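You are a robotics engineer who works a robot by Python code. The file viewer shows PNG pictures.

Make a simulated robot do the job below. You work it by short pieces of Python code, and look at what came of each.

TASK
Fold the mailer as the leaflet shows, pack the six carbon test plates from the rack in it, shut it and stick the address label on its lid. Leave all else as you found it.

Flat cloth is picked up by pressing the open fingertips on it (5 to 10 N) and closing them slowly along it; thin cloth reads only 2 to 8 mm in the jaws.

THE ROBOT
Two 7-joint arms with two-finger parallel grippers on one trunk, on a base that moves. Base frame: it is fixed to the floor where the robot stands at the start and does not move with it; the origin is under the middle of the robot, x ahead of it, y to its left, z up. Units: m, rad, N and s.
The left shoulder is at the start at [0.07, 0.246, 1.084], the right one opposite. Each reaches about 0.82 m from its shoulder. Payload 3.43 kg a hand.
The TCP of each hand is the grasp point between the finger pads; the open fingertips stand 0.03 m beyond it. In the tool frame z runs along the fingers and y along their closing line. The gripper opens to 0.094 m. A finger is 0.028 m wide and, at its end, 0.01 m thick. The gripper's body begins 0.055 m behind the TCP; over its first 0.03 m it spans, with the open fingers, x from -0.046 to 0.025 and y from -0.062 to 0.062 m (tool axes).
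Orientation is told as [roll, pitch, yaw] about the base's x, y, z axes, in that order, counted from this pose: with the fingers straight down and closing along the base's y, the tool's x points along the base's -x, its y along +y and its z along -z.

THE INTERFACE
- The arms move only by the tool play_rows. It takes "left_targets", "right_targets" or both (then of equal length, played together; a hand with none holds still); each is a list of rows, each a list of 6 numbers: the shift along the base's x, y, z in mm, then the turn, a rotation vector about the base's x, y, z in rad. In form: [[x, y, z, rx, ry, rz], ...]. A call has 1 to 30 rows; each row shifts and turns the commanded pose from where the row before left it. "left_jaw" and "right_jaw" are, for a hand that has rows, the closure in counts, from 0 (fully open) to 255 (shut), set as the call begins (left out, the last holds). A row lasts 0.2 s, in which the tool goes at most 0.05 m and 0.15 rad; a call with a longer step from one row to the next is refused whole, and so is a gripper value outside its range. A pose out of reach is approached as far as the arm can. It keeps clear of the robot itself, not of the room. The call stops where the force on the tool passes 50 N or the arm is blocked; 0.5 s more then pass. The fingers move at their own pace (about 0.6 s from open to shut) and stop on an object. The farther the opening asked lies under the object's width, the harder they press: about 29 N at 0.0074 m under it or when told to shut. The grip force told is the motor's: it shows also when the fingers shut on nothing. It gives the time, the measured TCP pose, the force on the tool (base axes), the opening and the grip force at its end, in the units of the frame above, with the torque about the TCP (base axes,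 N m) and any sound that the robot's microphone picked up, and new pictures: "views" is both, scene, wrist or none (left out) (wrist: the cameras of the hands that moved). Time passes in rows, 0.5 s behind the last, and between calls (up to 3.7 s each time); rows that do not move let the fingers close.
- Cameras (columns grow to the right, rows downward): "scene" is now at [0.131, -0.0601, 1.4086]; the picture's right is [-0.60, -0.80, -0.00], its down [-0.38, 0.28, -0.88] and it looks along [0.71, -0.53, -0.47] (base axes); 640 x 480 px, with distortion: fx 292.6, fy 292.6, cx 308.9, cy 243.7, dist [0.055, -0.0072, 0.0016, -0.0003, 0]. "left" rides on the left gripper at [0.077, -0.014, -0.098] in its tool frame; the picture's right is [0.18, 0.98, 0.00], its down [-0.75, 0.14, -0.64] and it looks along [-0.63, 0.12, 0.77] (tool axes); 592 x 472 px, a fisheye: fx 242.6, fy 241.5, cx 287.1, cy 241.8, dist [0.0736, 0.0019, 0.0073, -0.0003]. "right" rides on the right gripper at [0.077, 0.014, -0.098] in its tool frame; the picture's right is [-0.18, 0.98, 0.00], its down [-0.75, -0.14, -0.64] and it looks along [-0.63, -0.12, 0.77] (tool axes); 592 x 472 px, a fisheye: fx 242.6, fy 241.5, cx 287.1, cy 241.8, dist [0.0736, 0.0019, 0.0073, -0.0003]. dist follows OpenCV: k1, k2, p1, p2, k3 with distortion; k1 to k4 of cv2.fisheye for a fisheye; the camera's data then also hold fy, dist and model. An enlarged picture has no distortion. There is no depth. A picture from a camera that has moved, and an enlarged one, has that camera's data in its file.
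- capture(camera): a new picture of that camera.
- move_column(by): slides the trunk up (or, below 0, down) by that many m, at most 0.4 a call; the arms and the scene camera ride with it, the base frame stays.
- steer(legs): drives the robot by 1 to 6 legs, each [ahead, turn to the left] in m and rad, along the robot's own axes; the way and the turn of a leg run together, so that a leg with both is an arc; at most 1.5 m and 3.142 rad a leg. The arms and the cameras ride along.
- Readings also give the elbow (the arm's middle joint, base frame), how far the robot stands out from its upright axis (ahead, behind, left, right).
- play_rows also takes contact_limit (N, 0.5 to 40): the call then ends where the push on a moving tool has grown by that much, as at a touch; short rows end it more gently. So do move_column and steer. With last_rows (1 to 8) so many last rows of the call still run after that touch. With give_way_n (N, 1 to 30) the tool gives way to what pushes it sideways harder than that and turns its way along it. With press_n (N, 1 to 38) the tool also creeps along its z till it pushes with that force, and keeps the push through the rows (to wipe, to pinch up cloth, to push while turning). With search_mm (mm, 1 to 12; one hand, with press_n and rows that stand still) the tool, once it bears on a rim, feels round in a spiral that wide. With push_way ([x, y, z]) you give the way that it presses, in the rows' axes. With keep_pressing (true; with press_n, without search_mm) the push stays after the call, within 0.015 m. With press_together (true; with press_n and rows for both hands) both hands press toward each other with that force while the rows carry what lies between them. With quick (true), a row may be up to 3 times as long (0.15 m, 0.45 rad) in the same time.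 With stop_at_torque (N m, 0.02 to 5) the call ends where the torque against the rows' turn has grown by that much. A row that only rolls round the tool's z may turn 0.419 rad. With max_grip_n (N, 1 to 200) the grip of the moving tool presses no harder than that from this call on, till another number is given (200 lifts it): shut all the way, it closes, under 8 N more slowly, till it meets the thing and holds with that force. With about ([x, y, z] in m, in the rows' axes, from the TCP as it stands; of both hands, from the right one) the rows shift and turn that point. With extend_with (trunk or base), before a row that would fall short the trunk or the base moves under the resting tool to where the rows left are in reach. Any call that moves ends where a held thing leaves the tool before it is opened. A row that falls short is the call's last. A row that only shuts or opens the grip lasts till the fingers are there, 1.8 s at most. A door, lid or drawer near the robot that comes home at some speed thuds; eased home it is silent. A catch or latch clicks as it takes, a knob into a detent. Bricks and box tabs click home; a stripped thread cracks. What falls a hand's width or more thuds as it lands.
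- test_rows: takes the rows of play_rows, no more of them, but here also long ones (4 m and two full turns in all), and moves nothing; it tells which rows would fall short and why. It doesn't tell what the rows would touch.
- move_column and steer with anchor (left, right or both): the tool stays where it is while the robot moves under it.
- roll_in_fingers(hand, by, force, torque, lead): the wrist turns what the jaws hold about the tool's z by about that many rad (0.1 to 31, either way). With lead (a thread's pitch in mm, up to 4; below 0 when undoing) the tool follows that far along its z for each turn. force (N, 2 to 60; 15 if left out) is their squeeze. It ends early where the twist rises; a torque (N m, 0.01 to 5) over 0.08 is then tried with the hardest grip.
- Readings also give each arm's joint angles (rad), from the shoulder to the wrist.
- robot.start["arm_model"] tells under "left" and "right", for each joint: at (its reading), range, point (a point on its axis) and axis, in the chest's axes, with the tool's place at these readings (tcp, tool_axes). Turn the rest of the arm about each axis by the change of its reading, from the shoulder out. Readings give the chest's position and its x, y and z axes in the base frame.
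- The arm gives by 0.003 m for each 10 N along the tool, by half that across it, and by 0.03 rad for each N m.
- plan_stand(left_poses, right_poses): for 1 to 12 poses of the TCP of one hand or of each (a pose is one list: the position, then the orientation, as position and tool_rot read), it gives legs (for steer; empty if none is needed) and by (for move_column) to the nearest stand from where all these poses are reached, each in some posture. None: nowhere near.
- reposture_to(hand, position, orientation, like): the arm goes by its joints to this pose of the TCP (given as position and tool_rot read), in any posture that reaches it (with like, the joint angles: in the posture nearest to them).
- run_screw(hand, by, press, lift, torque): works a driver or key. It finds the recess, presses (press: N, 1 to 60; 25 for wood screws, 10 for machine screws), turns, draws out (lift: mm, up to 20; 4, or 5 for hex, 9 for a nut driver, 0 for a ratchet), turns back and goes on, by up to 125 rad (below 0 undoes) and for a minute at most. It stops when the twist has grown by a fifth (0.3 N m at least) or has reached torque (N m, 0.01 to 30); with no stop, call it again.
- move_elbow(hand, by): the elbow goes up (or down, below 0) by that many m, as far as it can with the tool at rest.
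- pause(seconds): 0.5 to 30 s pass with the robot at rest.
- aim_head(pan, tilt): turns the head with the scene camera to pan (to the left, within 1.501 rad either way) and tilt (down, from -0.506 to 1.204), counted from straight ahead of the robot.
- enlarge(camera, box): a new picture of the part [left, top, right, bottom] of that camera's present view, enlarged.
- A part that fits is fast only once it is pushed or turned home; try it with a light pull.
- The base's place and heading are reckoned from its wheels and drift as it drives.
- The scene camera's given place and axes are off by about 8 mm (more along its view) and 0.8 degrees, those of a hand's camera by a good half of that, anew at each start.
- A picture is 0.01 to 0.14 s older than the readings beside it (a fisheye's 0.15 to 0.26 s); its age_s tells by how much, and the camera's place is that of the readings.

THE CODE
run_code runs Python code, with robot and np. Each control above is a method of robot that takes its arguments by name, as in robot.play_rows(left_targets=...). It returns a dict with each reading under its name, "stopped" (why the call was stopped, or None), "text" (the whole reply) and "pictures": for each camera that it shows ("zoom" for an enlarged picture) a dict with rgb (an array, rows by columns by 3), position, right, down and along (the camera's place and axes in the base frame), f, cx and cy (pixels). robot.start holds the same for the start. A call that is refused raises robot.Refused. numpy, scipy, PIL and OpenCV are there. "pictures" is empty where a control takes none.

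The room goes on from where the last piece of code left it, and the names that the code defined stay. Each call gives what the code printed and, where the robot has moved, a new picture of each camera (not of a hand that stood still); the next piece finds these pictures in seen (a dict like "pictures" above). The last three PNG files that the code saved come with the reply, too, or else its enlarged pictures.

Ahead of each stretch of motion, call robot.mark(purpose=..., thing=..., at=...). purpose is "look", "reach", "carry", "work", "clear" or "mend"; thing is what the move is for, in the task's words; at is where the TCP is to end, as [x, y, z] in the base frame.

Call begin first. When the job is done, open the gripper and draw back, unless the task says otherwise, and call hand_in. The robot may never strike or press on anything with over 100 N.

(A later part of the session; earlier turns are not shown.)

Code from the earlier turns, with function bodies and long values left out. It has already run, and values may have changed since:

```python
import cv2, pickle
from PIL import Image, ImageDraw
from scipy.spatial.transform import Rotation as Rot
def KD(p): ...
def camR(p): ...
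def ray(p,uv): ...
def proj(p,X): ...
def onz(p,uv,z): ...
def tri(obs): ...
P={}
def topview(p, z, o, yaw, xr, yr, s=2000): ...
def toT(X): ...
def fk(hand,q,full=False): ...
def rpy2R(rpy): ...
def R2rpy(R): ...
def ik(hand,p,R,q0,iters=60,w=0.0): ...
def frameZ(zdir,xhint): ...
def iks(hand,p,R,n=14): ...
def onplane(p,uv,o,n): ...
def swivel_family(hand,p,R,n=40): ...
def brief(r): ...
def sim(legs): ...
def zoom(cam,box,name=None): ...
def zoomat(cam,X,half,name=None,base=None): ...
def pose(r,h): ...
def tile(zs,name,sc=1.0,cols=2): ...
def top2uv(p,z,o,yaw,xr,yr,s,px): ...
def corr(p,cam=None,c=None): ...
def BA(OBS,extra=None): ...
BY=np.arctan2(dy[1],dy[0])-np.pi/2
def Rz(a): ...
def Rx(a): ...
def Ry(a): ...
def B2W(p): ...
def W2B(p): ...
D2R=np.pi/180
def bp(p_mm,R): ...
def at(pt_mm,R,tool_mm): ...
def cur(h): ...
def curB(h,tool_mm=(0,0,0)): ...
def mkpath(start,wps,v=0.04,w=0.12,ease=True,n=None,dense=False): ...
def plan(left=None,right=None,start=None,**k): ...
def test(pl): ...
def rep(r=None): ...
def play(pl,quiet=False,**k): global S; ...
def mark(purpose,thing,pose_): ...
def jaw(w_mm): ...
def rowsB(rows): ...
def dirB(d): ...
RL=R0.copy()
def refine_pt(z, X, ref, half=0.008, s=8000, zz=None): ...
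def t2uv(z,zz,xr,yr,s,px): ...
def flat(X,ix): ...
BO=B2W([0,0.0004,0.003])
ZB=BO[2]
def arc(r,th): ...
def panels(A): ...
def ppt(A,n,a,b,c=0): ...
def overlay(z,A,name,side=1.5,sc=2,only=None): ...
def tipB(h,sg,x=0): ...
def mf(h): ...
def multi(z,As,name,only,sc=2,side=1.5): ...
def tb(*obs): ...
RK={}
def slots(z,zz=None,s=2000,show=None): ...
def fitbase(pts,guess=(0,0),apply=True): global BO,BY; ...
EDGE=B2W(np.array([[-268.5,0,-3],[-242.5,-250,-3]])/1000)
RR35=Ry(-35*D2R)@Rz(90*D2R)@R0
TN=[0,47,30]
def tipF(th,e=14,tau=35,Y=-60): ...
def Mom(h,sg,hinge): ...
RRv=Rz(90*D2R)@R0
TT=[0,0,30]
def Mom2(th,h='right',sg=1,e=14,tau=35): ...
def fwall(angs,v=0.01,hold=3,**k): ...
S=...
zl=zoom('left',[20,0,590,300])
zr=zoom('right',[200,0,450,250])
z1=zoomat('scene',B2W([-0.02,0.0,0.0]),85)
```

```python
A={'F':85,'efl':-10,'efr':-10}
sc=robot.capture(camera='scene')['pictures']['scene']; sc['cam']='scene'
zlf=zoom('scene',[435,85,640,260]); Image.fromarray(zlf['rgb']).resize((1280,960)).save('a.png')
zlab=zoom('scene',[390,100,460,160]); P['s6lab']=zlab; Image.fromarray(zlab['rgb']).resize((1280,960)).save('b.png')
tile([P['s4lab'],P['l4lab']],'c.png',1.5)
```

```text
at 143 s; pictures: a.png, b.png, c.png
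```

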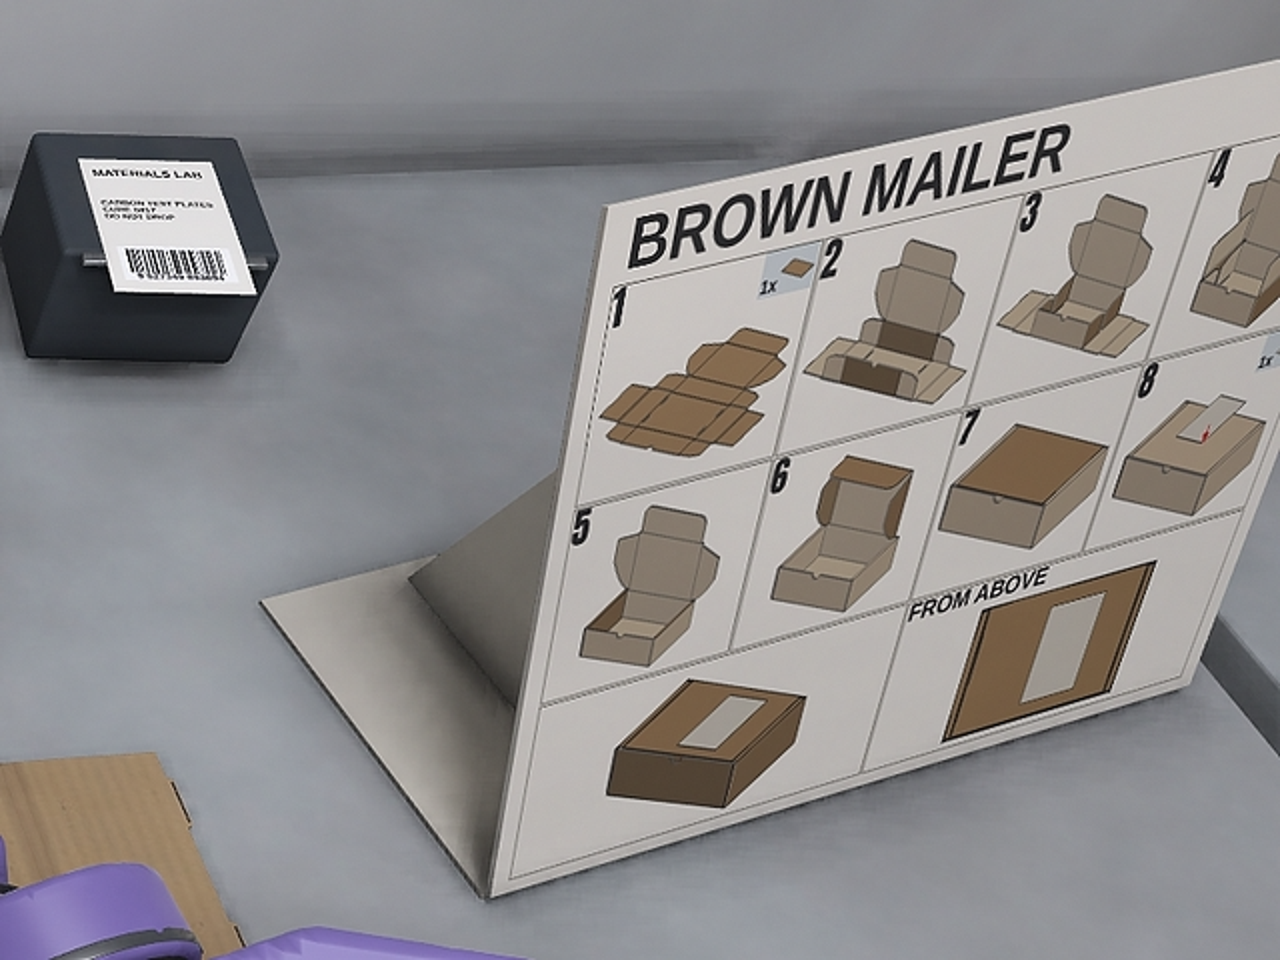

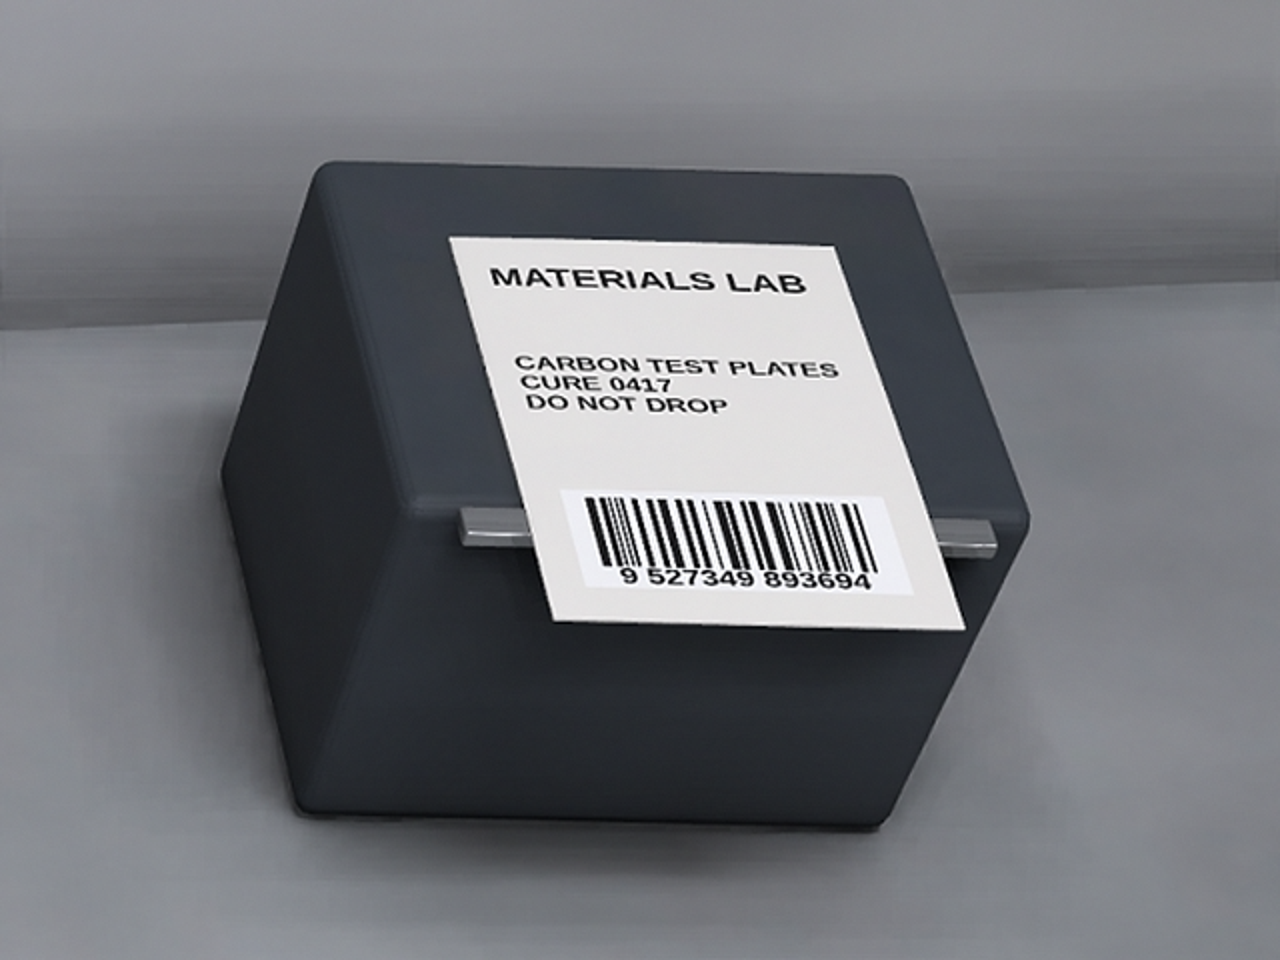

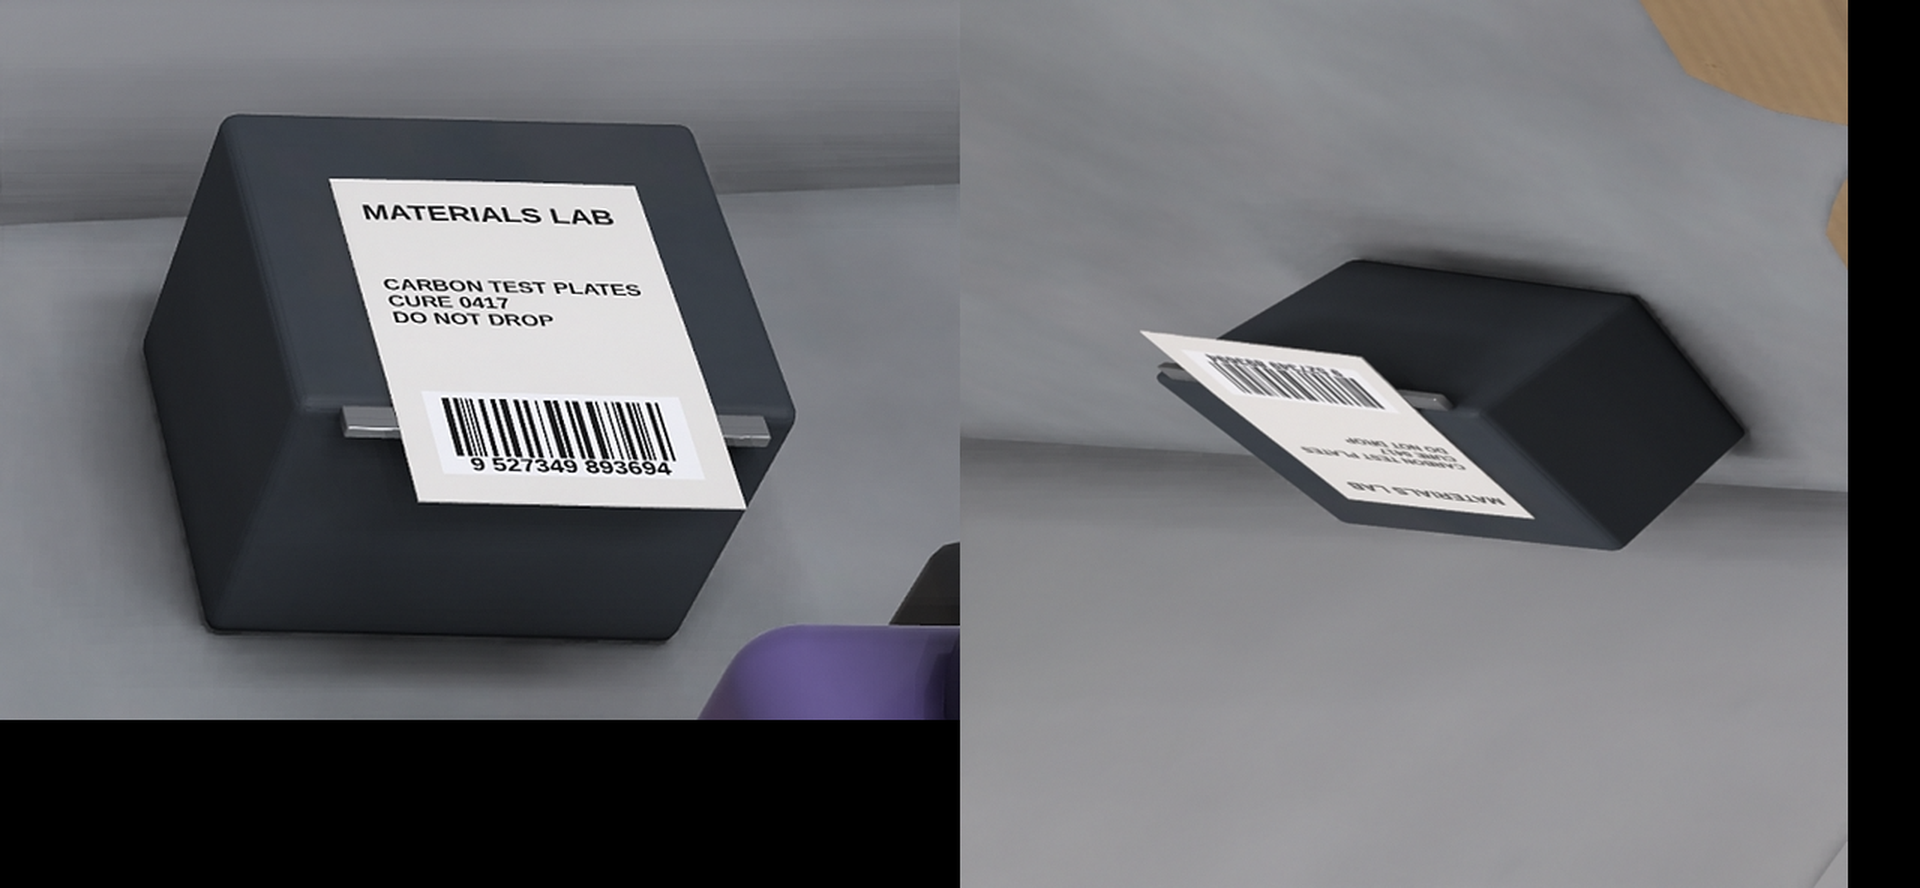

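```python
ZT=ZB-0.003
# table frame: u from the front edge, v to the left
TO=EDGE[0].copy(); TO[2]=ZB; TYaw=-0.321
def W2T(p): return (np.array(p,float)-TO)@Rz(TYaw)*1000
def T2W(p): return TO+np.array(p,float)/1000@Rz(TYaw).T
LAB={}
for n,a,b in [('nl',(418,501),(1364,357)),('nr',(746,509),(1139,331)),('fl',(329,179),(1534,518)),('fr',(636,186),(1346,498)),('dtl',(300,410),(1477,412)),('dbl',(208,631),(1637,294))]:
    X,e=tri([(corr(P['s4lab']),(a[0]/1.5,a[1]/1.5)),(corr(P['l4lab']),((b[0]-960)/1.5,b[1]/1.5))]); LAB[n]=X; print(n,np.round(W2T(X),1),np.round(e[0]*1000,1))
zc=corr(zlf); LF=onz(zc,np.array([(490,897),(1190,684),(260,600)])/2,ZT); top=onplane(zc,[(607/2,206/2)],LF[0],np.cross(LF[2]-LF[0],[0,0,1]))[0]
print('leaflet',np.round(W2T(LF)),np.round(W2T(top)))
print('box',W2T(BO),'chest',W2T(S['chest position']))
print({k:np.round(W2T(v)) for k,v in RK.items()})
def quad(a,b,c,step=0.012):
    n1=int(np.linalg.norm(b-a)/step)+2;n2=int(np.linalg.norm(c-a)/step)+2
    s,t_=np.meshgrid(np.linspace(0,1,n1),np.linspace(0,1,n2)); return a+s.reshape(-1,1)*(b-a)+t_.reshape(-1,1)*(c-a)
OBST={}
OBST['leaflet']=np.r_[quad(LF[0],LF[1],top),quad(LF[0],LF[1],LF[2])]
v1=W2T(RK['1 bot right']); 
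def platecloud(k): 
    o=np.array([v1[0]+45.5*k+2,v1[1],0]); return quad(T2W(o),T2W(o+[0,148,0]),T2W(o+[0,0,101]),0.008)
for k in range(6): OBST['plate%d'%(k+1)]=platecloud(k)
OBST['rack']=quad(T2W([v1[0]-30,v1[1]+14,23]),T2W([v1[0]+260,v1[1]+14,23]),T2W([v1[0]-30,v1[1]+134,23]))
ex=LAB['nr']-LAB['nl']; ex/=np.linalg.norm(ex); ey=LAB['fl']-LAB['nl']; ey/=np.linalg.norm(ey)
OBST['disp']=np.r_[quad(LAB['dtl'],LAB['dtl']+ex*0.12,LAB['dtl']+ey*0.13),quad(LAB['dtl'],LAB['dtl']+ex*0.12,LAB['dbl']),quad(LAB['dtl'],LAB['dtl']+ey*0.13,LAB['dbl'])]
OBST['label']=quad(LAB['nl'],LAB['nr'],LAB['fl'])
from matplotlib.path import Path as MPath
```

```text
nl [ 484.3 -354.2   69.7] 0.4
nr [ 475.7 -429.2   70.8] 0.5
fl [ 596.3 -364.7   71.8] 0.6
fr [ 588.5 -440.5   72. ] 0.5
dtl [ 517.5 -335.8   69.2] 0.8
dbl [ 519.3 -336.8   -4.1] 0.3
leaflet [[ 142. -459.   -3.]
 [ 239. -871.   -3.]
 [ 327. -412.   -3.]] [ 287. -422.  259.]
box [146.3416 -60.3826   0.    ] chest [-346.5658   60.3257  374.6   ]
{'1 top right near': array([128., 275., 100.]), '1 top right far': array([131., 275., 103.]), '1 top left near': array([126., 423., 107.]), '1 top left far': array([130., 424., 104.]), '1 bot right': array([128., 275.,   3.]), '2 top right near': array([172., 275., 102.]), '2 top left near': array([170., 422., 107.]), '2 bot right': array([173., 276.,   1.]), '3 top right': array([216., 274., 103.]), '3 top left': array([213., 420., 111.]), '3 bot right': array([218., 276.,   3.]), '6 top right': array([358., 278.,  97.]), '6 bot right': array([355., 276.,   2.]), 'base near right': array([100., 291.,  -1.]), 'base near left': array([ 99., 408.,   4.]), 'fin top right': array([122., 291.,  22.])}
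Traceback (most recent call last):
  File "code59", line 27, in <module>
    from matplotlib.path import Path as MPath
ModuleNotFoundError: No module named 'matplotlib'
at 143 s; pictures: none, as the robot has not moved
```

```python
_PC={}
def panelcloud(A,skip=(),base=None):
    out={}
    for n,(M,pts) in panels(A).items():
        if n in skip: continue
        if n not in _PC:
            poly=pts[:,:2].astype(np.float32); lo,hi=poly.min(0),poly.max(0)
            g=[(a,b) for a in np.arange(lo[0],hi[0],7.) for b in np.arange(lo[1],hi[1],7.) if cv2.pointPolygonTest(poly,(float(a),float(b)),False)>0]
            for i in range(len(poly)):
                a,b=poly[i],poly[(i+1)%len(poly)]; g+=list(np.linspace(a,b,int(np.linalg.norm(b-a)/4)+2))
            _PC[n]=np.c_[np.array(g),np.zeros(len(g)),np.ones(len(g))]
        X=(_PC[n]@M.T)[:,:3]
        if base is not None: X=X@base[0].T+base[1]
        out[n]=B2W(X/1000)
    return out
def handparts(h,w):
    B=[]
    for s,n in ((1,'+'),(-1,'-')):
        B.append(('tip'+n,np.array([0,s*(w/2+5),21.5]),np.array([14,5,8.5])))
        B.append(('fing'+n,np.array([0,s*(w/2+8),-27]),np.array([14.5,8,40])))
    B.append(('body',np.array([0,0,-83.5]),np.array([26,53,28.5])))
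    B.append(('sbox',np.array([-36,0,-80]),np.array([10,18,18])))
    cy=-14 if h=='left' else 14
    C=[('cam',np.array([88,cy*1.15,-108]),np.array([88,cy*1.15,-108]),27),('brk',np.array([40,0,-135]),np.array([88,cy,-112]),12),('wrist',np.array([0,0,-160]),np.array([0,0,-195]),56)]
    return B,C
def segd(X,a,b):
    d=b-a; t=np.clip((X-a)@d/max(d@d,1e-9),0,1); return np.linalg.norm(X-a-t[:,None]*d,axis=1)
def chest():
    return np.array(S['chest position']),np.array(S['chest axes']).T
def armik(h,ps,q0=None):
    c,Rc=chest(); q,ok=ik(h,Rc.T@(ps[0]-c),Rc.T@ps[1],S[h+'_joint angles'] if q0 is None else q0)
    pts=fk(h,q,True)[2]; return q,ok,c+pts@Rc.T
def handcloud(h,ps,w):
    B,C=handparts(h,w); X=[]
    for n,c,e in B:
        g=np.stack(np.meshgrid(*[np.linspace(-a,a,max(2,int(a/6)+1)) for a in e]),-1).reshape(-1,3); X.append(c+g)
    sp=Rot.random(120,random_state=1).apply([0,0,1])
    for n,a,b,r_ in C: X+= [a+sp*r_,b+sp*r_]
    return ps[0]+np.concatenate(X)/1000@ps[1].T
def clear(h,ps,w,clouds,q0=None,lim=12,arm=True):
    B,C=handparts(h,w); res=[]; q=ok=None
    if arm:
        q,ok,J=armik(h,ps,q0); C=C+[('fore',np.array([0,0,-190.]),(J[3]-ps[0])@ps[1]*1000,48)]
    for k,Xw in clouds.items():
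        X=(Xw-ps[0])@ps[1]*1000
        for n,c,e in B:
            d=np.abs(X-c)-e; sd=(np.linalg.norm(np.maximum(d,0),axis=1)+np.minimum(d.max(1),0)).min()
            if sd<lim: res.append((round(float(sd)),n,k))
        for n,a,b,r_ in C:
            sd=segd(X,a,b).min()-r_
            if sd<lim: res.append((round(float(sd)),n,k))
    hc=handcloud(h,ps,w); m=W2T(hc); on=m[:,0]>0
    zt=(m[on,2].min()+3) if on.any() else 99
    if zt<lim: res.append((round(float(zt)),'any','table'))
    return sorted(res),q,ok
def check(h,wps,w,As=None,extra=None,lim=12,skip=(),q0=None,obst=True):
    q=q0
    for i,ps in enumerate(wps):
        cl=dict(OBST) if obst else {}
        if As is not None: cl.update(panelcloud(As[i] if isinstance(As,list) else As,skip))
        if extra: cl.update(extra)
        res,q,ok=clear(h,ps,w[i] if isinstance(w,list) else w,cl,q,lim)
        print(i,'ok' if ok else 'NOIK',np.round(q,2),' '.join('%s/%s:%d'%(a,b,d) for d,a,b in res[:9]))
    return q
BOsave,BYsave=BO.copy(),BY
BO=T2W([92,-100,0]); BY=TYaw
def Hori(s,beta,yaw=0):
    # fingers point to the box (s=+1: hand on the left), beta below level, camera up, yaw>0 turns the fingers away from the robot
    b=beta*D2R; z=np.array([0,-s*np.cos(b),-np.sin(b)]); return Rz(s*yaw*D2R)@frameZ(z,[0,0,1])
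def Kori(s,beta,yaw=0):
    b=beta*D2R; z=np.array([0,-s*np.cos(b),-np.sin(b)]); return Rz(s*yaw*D2R)@frameZ(z,[-1,0,0])
RH=at([-30,-97,12.7],Hori(-1,25),TT)
check('right',[RH]*4,50,[dict(A,B=b,lid=l,wl=15) for b,l in ((90,6),(130,6),(140,3),(147,0))],skip=('base',))
```

```text
0 NOIK [ 1.89  0.67  0.12  1.59 -2.83  1.21 -2.97] any/table:3 fing-/F:7 fing-/efr:7 body/efr:8 fing+/or:8 fing-/or:8 tip+/or:8 tip-/or:8 tip-/F:11
1 NOIK [ 1.89  0.67  0.12  1.59 -2.83  1.21 -2.97] any/table:3 fing-/F:7 fing-/efr:7 body/efr:8 fing+/or:8 fing-/or:8 tip+/or:8 tip-/or:8 tip-/F:11
2 NOIK [ 1.89  0.67  0.12  1.59 -2.83  1.21 -2.97] any/table:3 body/wr:4 fing+/wr:7 fing-/F:7 fing-/efr:7 body/ebr:8 body/efr:8 fing+/or:8 fing-/or:8
3 NOIK [ 1.89  0.67  0.12  1.59 -2.83  1.21 -2.97] body/wr:-3 fing+/wr:0 any/table:3 fing+/B:4 body/ebr:5 fing+/ebr:6 fing+/lid:6 fing-/F:7 fing-/efr:7
at 143 s; pictures: none, as the robot has not moved
```

```python
def fingerpts(w=0):
    X=[]
    for s in (1,-1):
        for x in (-14,14):
            for z in np.arange(30,12.9,-1.): X+=[(x,s*(w/2+(10 if z<28 else 8)),z),(x,s*w/2,z)]
            for z in np.arange(13,-55,-1.): X+=[(x,s*(w/2+16),z),(x,s*w/2,z)]
    return np.array(X,float)
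FP=fingerpts()
def lidpush(th,r,Y,R,ymax=171):
    t=th*D2R; e=np.array([np.cos(t),0,np.sin(t)]); n=np.array([-np.sin(t),0,np.cos(t)])
    tip=np.array([76.3,Y,-1.5])+r*e; X=tip+(FP-[0,0,30])@R.T; X=X[np.abs(X[:,1])<=ymax]
    d=((X-[76.3,0,-1.5])@n).max()+1.5
    return tip-d*n
def bw(th,r,Y,beta=45,yaw=0,pitch=0):
    R=Ry(pitch*D2R)@Kori(1,beta,yaw); return at(lidpush(th,r,Y,R),R,TT)
seq=[(16,160,163,45,15),(30,160,161,45,15),(45,160,158,45,12),(60,160,154,45,8),(75,160,150,45,4),(95,160,147,45,0),(112,150,142,48,0,5),(122,125,112,52,0,12),(129,90,95,58,0,15),(133,66,88,62,0,15),(140,60,86,62,0,15),(146,54,86,62,0,15)]
wps=[bw(*s) for s in seq]
print(np.round([W2B(p[0]+p[1]@[0,0,0.03])*1000 for p in wps]))
RS=at([0,-235,0],RRv,TT); RI=at([-28,-60,0],RRv,TT)
check('left',wps,0,[dict(A,B=s[0]) for s in seq],extra={'Rside':handcloud('right',RS,94)},skip=('base',),lim=10)
print('R side'); check('right',[RS]*3,94,[dict(A,B=b) for b in (90,120,147)],skip=('base','or','sr','ir'))
print('R in'); check('right',[RI]*2,94,[dict(A,B=b,lid=7) for b in (80,90)],skip=('base',))
BO,BY=BOsave.copy(),BYsave
```

```text
[[241. 163.   5.]
 [235. 161.  43.]
 [218. 158.  83.]
 [188. 154. 119.]
 [145. 150. 146.]
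 [ 78. 147. 159.]
 [ 35. 142. 144.]
 [ 23. 112. 112.]
 [ 30.  95.  77.]
 [ 40.  88.  55.]
 [ 37.  86.  45.]
 [ 37.  86.  37.]]
0 ok [ 1.13  0.38  1.73  0.83 -0.89 -0.95  0.68] any/table:1 fing-/wl:2
1 ok [ 1.19  0.46  1.7   0.99 -0.92 -0.94  0.81] fing-/wl:1
2 ok [ 1.25  0.53  1.69  1.14 -0.91 -1.    0.89] fing-/wl:1
3 ok [ 1.31  0.62  1.68  1.31 -0.9  -1.04  0.96] fing-/wl:2
4 ok [ 1.35  0.71  1.67  1.51 -0.91 -1.06  1.04] fing-/wl:2 fing+/wl:7 tip-/wl:10
5 ok [ 1.37  0.83  1.65  1.78 -0.95 -1.03  1.12] fing+/wl:2 tip+/wl:2 tip-/wl:2 fing-/wl:3
6 ok [ 1.38  0.85  1.59  1.88 -0.98 -1.04  1.26] tip+/wl:1 fing+/wl:5 tip-/wl:5 fing-/wl:10
7 ok [ 1.38  0.7   1.54  1.77 -0.94 -1.1   1.34] tip+/wl:1 tip-/wl:6 fing+/wl:7 tip+/lid:7 tip-/lid:7
8 ok [ 1.37  0.54  1.49  1.59 -0.91 -1.18  1.37] tip+/lid:2 tip+/wl:3 tip-/lid:5
9 ok [ 1.37  0.45  1.46  1.48 -0.91 -1.23  1.36] tip+/B:3 tip+/lid:3 tip-/lid:5 tip-/B:7 tip+/wl:9
10 ok [ 1.35  0.44  1.45  1.47 -0.93 -1.21  1.36] tip+/B:1 tip+/lid:2 tip-/B:5 tip-/lid:5
11 ok [ 1.34  0.44  1.45  1.46 -0.94 -1.2   1.34] tip+/B:1 tip-/B:6 tip+/lid:7 tip-/lid:7
R side
0 ok [ 1.24  1.21  1.52  1.76 -1.33 -1.48 -0.64] any/table:3
1 ok [ 1.24  1.21  1.52  1.76 -1.33 -1.48 -0.64] any/table:3
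2 ok [ 1.24  1.21  1.52  1.76 -1.33 -1.48 -0.64] any/table:3
R in
0 ok [ 1.21  0.92  1.52  1.97 -1.43 -1.61 -0.08] fing+/F:-8 tip+/F:-2 any/table:3
1 ok [ 1.21  0.92  1.52  1.97 -1.43 -1.61 -0.08] fing+/F:-8 tip+/F:-2 any/table:3
at 143 s; pictures: none, as the robot has not moved
```

```python
def tat(pt_T,R,tool_mm=TT):  # pose from table-frame point and table-frame orientation
    Rw=Rz(TYaw)@R; return (T2W(pt_T)-Rw@np.array(tool_mm)/1000,Rw)
NB=np.array([92,-100,0.])
wR=[at([-100,-60,40],Ry(-18*D2R)@RRv,TN),at([-77,-60,14],Ry(-4*D2R)@RRv,TT),at([-76.3,-60,2],RRv,TT)]
wL=[at([14,60,35],RL,TT),at([70,110,85],Kori(1,72,5),TT),tat(NB+[236,215,85],Kori(1,45,15))]
pl=plan(left=wL,right=wR,v=0.03,w=0.09); test(pl)
check('left',wL,0,A,lim=15); 
mark('reach','mailer front wall and lid wing',wR[-1])
play(pl,left_jaw=255,right_jaw=0)
z1=zoomat('scene',B2W([-0.0,0.0,0.0]),85); sl=slots(z1); print(sl)
```

```text
TEST 12 rows: every row is in reach
0 ok [ 1.54  0.17  1.26  1.36 -1.1  -1.49  1.76] 
1 ok [ 1.53  0.52  1.4   1.5  -1.11 -1.28  1.53] 
2 ok [ 1.26  0.62  1.7   1.12 -0.85 -1.03  0.84] 
l B [11.7 54.5 30.6] z [ 0.001 -0.001 -1.   ] x [-0.996  0.085 -0.001] F [-0.7  1.   3.1] T [0.02 0.06 0.05] w 0.0471 g 0.1 q [ 1.47  0.14  1.24  1.31 -1.16 -1.44  1.65]
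r B [-66.9 -60.1 100.5] z [ 0.579  0.004 -0.816] x [ 0.    -1.    -0.004] F [0.4 0.4 0. ] T [-0.01 -0.    0.02] w 0.0936 g 0.0 q [ 1.16  1.02  1.55  2.34 -2.14 -1.5   0.2 ]
t 144.2 stopped stopped in row 2 (left hand): the force on the tool passed its limit at 63 N (the readings are from after the stop); the commanded pose is now the measured one chest z 1.2278 ["left joints allow a turn about the tool's z of: [4.712, -1.92]", "right joints allow a turn about the tool's z of: [3.142, -4.712]", 'stops so far: 3, the hardest at 97 N', 'stopped in row 2 (left hand): the force on the tool passed its limit at 63 N (the readings are from after the stop); the commanded pose is now the measured one']
[[ 40.2286 111.2607]]
at 144 s; hardest force stop 63 N; pictures: scene, left, 198_zoom.png
```

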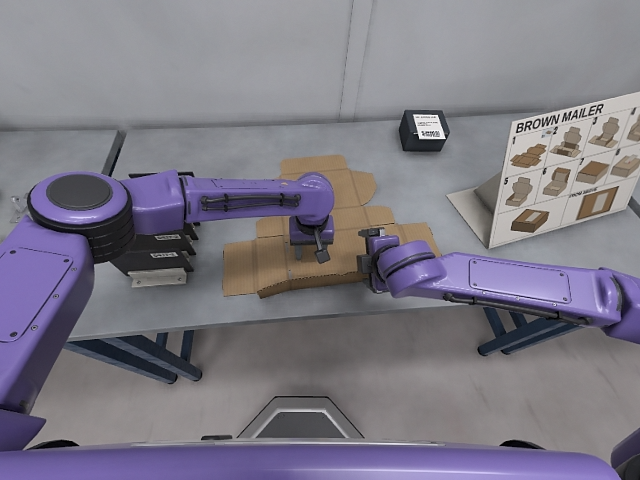

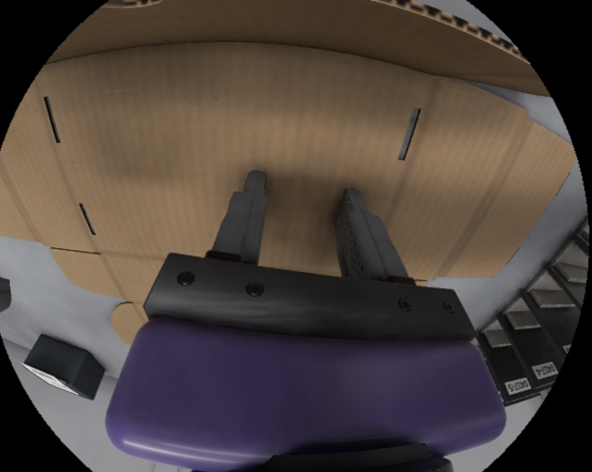

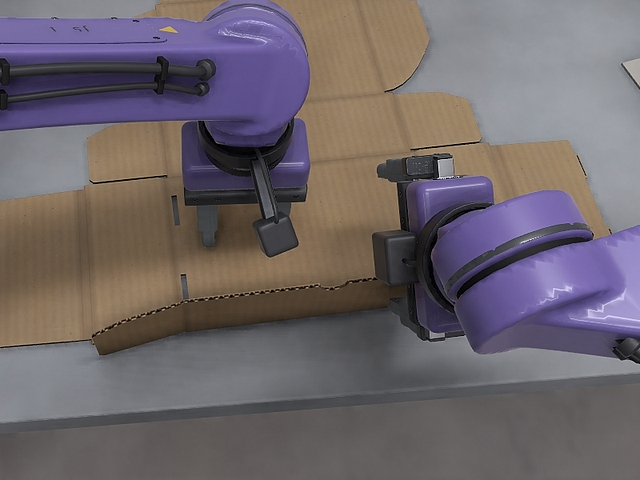

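```python
mark('clear','mailer base',at([12,55,15],RL,TT))
play({'left_targets':rowsB([[0,0,5,0,0,0],[0,0,10,0,0,0]])},left_jaw=jaw(47),quiet=True)
wL=[at([20,62,45],RL,TT),at([70,110,85],Kori(1,72,5),TT),tat(NB+[236,215,85],Kori(1,45,15))]
pl=plan(left=wL,right=wR,v=0.03,w=0.09)
mark('reach','mailer front wall and lid wing',wR[-1])
play(pl,left_jaw=255,right_jaw=0)
z1=zoomat('scene',B2W([-0.0,0.0,0.0]),85); sl=slots(z1); print(sl)
```

```text
l B [185.5 189.2 104.2] z [ 0.15  -0.689 -0.71 ] x [-0.977 -0.213  0.   ] F [-0.2  0.   0.7] T [ 0.02 -0.    0.03] w 0.0 g 22.9 q [ 1.23  0.63  1.73  1.13 -0.87 -1.03  0.84]
r B [-79.7 -60.7  31.2] z [-0.001  0.002 -1.   ] x [ 0.001 -1.    -0.002] F [-0.5 -0.7 -0.4] T [-0.   -0.02  0.04] w 0.0936 g 0.0 q [ 1.21  0.81  1.52  1.93 -1.43 -1.64 -0.06]
t 148.7 stopped None chest z 1.2298 ["left joints allow a turn about the tool's z of: [4.014, -2.967]", "right joints allow a turn about the tool's z of: [2.967, -2.967]", 'stops so far: 3, the hardest at 97 N']
[[ 40.9499 111.2742]]
at 149 s; pictures: scene, right, left, 203_zoom.png
```

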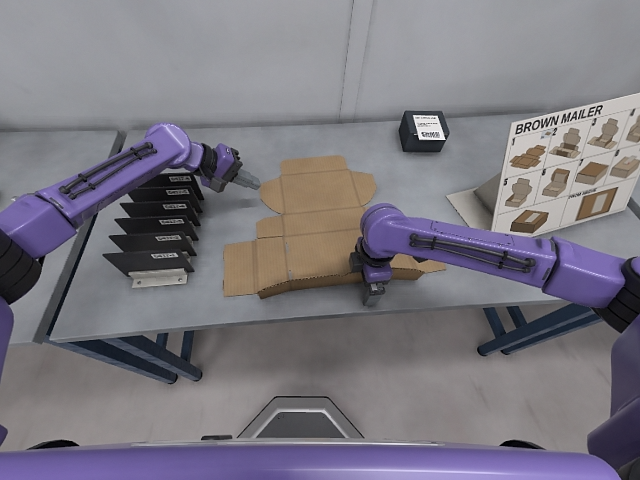

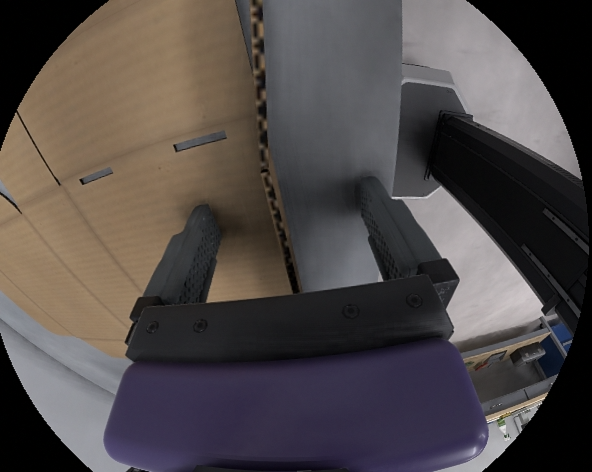

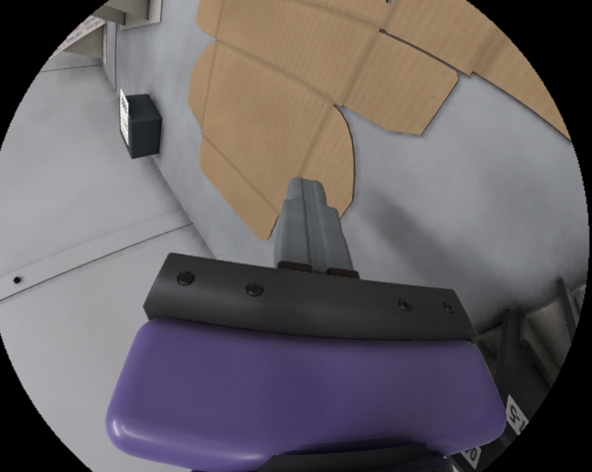

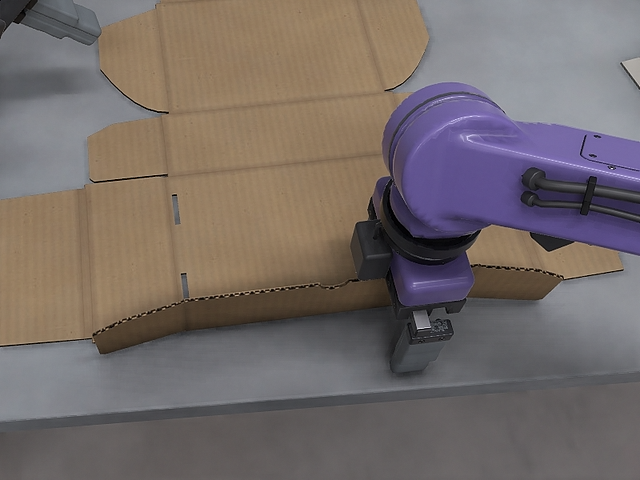

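```python
zoom('scene',[90,160,215,300],'s7rack')
mark('reach','mailer front wall',at([-76.3,-60,3],RRv,TT))
play({'right_targets':rowsB([[2.5,0,1.8,0,0,0],[0]*6,[0]*6])},right_jaw=255)
GR=curB('right',TT)[0]; print(GR)
pR0,RR0=cur('right')
def boxrel(h):  # pose of the hand in the box frame
    p,R=cur(h); return W2B(p)*1000,Rz(-BY)@R
gp,gR=boxrel('right')
def held(cT,Rb,pivot=(-76.3,0,0)):
    # hand pose when the box has table-frame turn Rb and its pivot point stands at cT+pivot
    pv=np.array(pivot,float); p=np.array(cT,float)+pv+Rb@(gp-pv); return (T2W(p),Rz(TYaw)@Rb@gR)
c0=W2T(BO); y0=BY-TYaw
w1=held(c0+[0,-3,20],Rz(y0)); w2=held(NB+[8,0,85],Rx(7*D2R))
pl=plan(right=[w1,w2],v=0.016,w=0.04); test(pl)
mark('carry','mailer',w2); play(pl)
```

```text
l B [185.5 189.2 104.2] z [ 0.15  -0.689 -0.71 ] x [-0.977 -0.213  0.   ] F [ 0.1  0.3 -1.1] T [ 0.01  0.01 -0.01] w 0.0 g 22.1 q [ 1.23  0.63  1.73  1.13 -0.87 -1.03  0.84]
r B [-75.7 -60.2  33.6] z [-0.003  0.001 -1.   ] x [ 0.001 -1.    -0.001] F [-0.4  1.4  0.5] T [ 0.03 -0.04  0.02] w 0.0072 g 28.6 q [ 1.21  0.81  1.52  1.93 -1.42 -1.64 -0.06]
t 150.0 stopped None chest z 1.2298 ['left_mean force: [0.02, 0.05, -0.13]', 'right_mean force: [0.25, -0.15, 0.38]', "right joints allow a turn about the tool's z of: [2.967, -2.967]", 'stops so far: 3, the hardest at 97 N']
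[-75.7984 -60.21     3.6001]
TEST 9 rows: every row is in reach
l B [185.3 188.9 104.2] z [ 0.15  -0.689 -0.71 ] x [-0.977 -0.213  0.   ] F [-0.7  0.7  0.1] T [-0.02 -0.01 -0.04] w 0.0 g 22.7 q [ 1.23  0.63  1.73  1.13 -0.87 -1.03  0.85]
r B [-128.6  -97.9  109.6] z [ 0.013  0.116 -0.993] x [-0.04  -0.992 -0.117] F [-0.6 -0.4 -0.4] T [-0.05 -0.04  0.05] w 0.0072 g 29.4 q [ 1.28  1.14  1.62  2.24 -1.24 -1.65 -0.08]
t 152.3 stopped None chest z 1.2288 ["right joints allow a turn about the tool's z of: [3.142, -2.967]", 'stops so far: 3, the hardest at 97 N']
at 152 s; pictures: scene, right, 205_zoom.png
```

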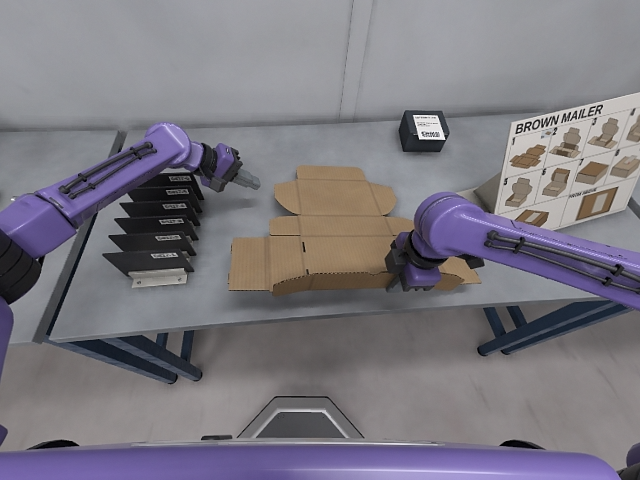

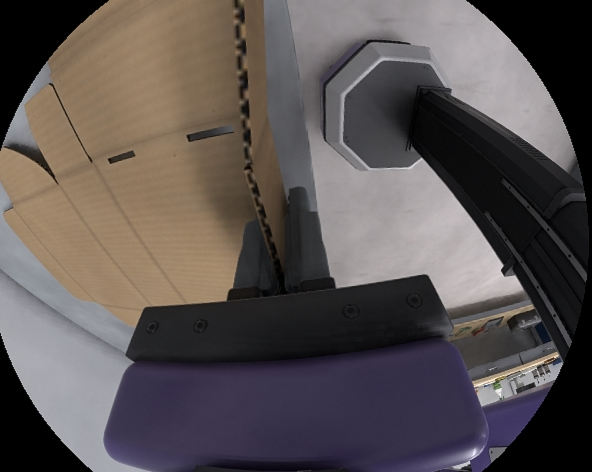

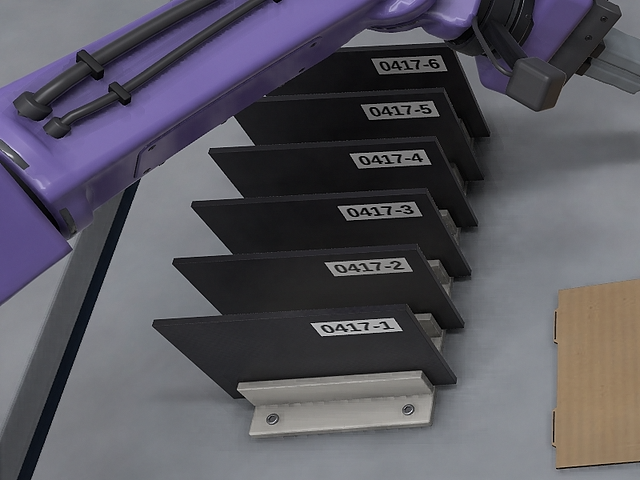

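```python
Wg=T2W(NB+[240,150,40])
za=zoomat('scene',Wg,40); zb=zoomat('left',Wg,110); tile([za,zb],'a.png',1.5)
```

```text
at 152 s; pictures: a.png
```

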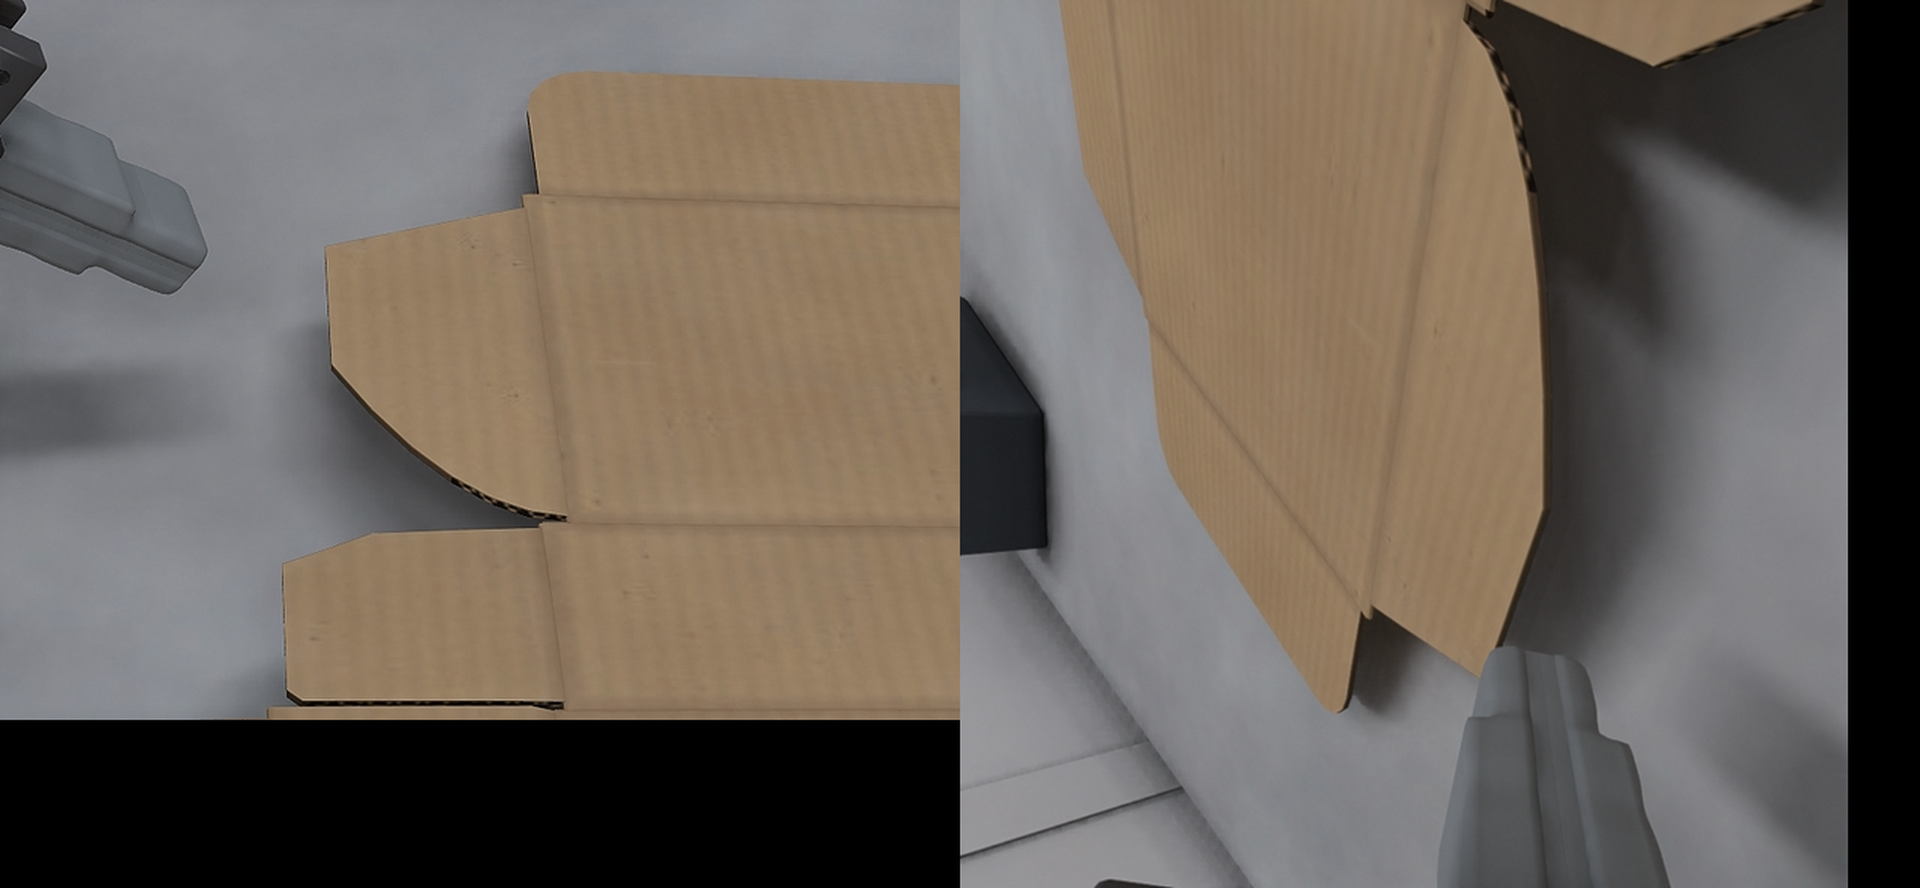

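```python
def tri2(za,zb,pairs,sc=1.5,off=960,fr=None):
    out=[]
    for a,b in pairs:
        X,e=tri([(corr(za),(a[0]/sc,a[1]/sc)),(corr(zb),((b[0]-off)/sc,b[1]/sc))]); out.append(X)
        print(np.round((fr or (lambda x:W2B(x)*1000))(X),1),'err',np.round(e[0]*1000,1))
    return np.array(out)
X=tri2(za,zb,[((332,366),(1543,510)),((524,195),(1368,617)),((372,533),(1657,64)),((566,516),(1466,17))],fr=lambda x:W2T(x)-NB)
```

```text
[218.4 177.1  46.2] err 0.2
[302.5 116.1  26.8] err 0.0
[147.4 167.   56.4] err 0.3
[156.3 112.8  47.8] err 0.4
at 152 s; pictures: none, as the robot has not moved
```

```python
BO=T2W(NB); BY=TYaw
K35=Kori(1,35,12); LP=[0,47,30]
wL=[at([233,200,36],Kori(1,38,13),LP),at([233,175,24],K35,LP),at([233,154,24],K35,LP)]
check('left',wL,94,lim=25)
pl=plan(left=wL,v=0.02,w=0.06); test(pl)
mark('reach','mailer lid wing',wL[-1]); play(pl,left_jaw=0,quiet=True); print(tipB('left',1))
w3=held(NB+[0,0,12],Rx(1*D2R)); w4=held(NB+[0,0,0.3],np.eye(3))
mark('carry','mailer',w4); play(plan(right=[w3,w4],v=0.012,w=0.03))
za=zoomat('scene',B2W([0.1,0.03,0.02]),80); zb=zoomat('left',B2W([0.22,0.15,0.04]),110); tile([za,zb],'a.png',1.5)
```

```text
0 ok [ 1.15  0.52  1.8   1.02 -0.8  -0.99  0.68] 
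1 ok [ 1.11  0.45  1.84  0.95 -0.77 -0.97  0.59] any/table:19
2 ok [ 1.12  0.4   1.83  0.92 -0.79 -0.95  0.6 ] any/table:19
TEST 7 rows: every row is in reach
[235.2309 152.6203  25.4468]
l B [235.7 150.9  80.8] z [ 0.166 -0.802 -0.574] x [-0.979 -0.203  0.   ] F [-0.3  0.9 -0.3] T [ 0.   -0.04 -0.01] w 0.0941 g 0.0 q [ 1.13  0.4   1.82  0.92 -0.78 -0.96  0.6 ]
r B [-73.3 -58.   35.3] z [-0.008 -0.006 -1.   ] x [-0.008 -1.     0.006] F [-0.1 -0.7 -0.7] T [ 0.12 -0.04 -0.22] w 0.0072 g 29.4 q [ 1.19  1.01  1.5   2.15 -1.46 -1.64  0.02]
t 156.3 stopped None chest z 1.2264 ["right joints allow a turn about the tool's z of: [2.967, -2.967]", 'stops so far: 3, the hardest at 97 N']
at 156 s; pictures: scene, right, left, a.png
```

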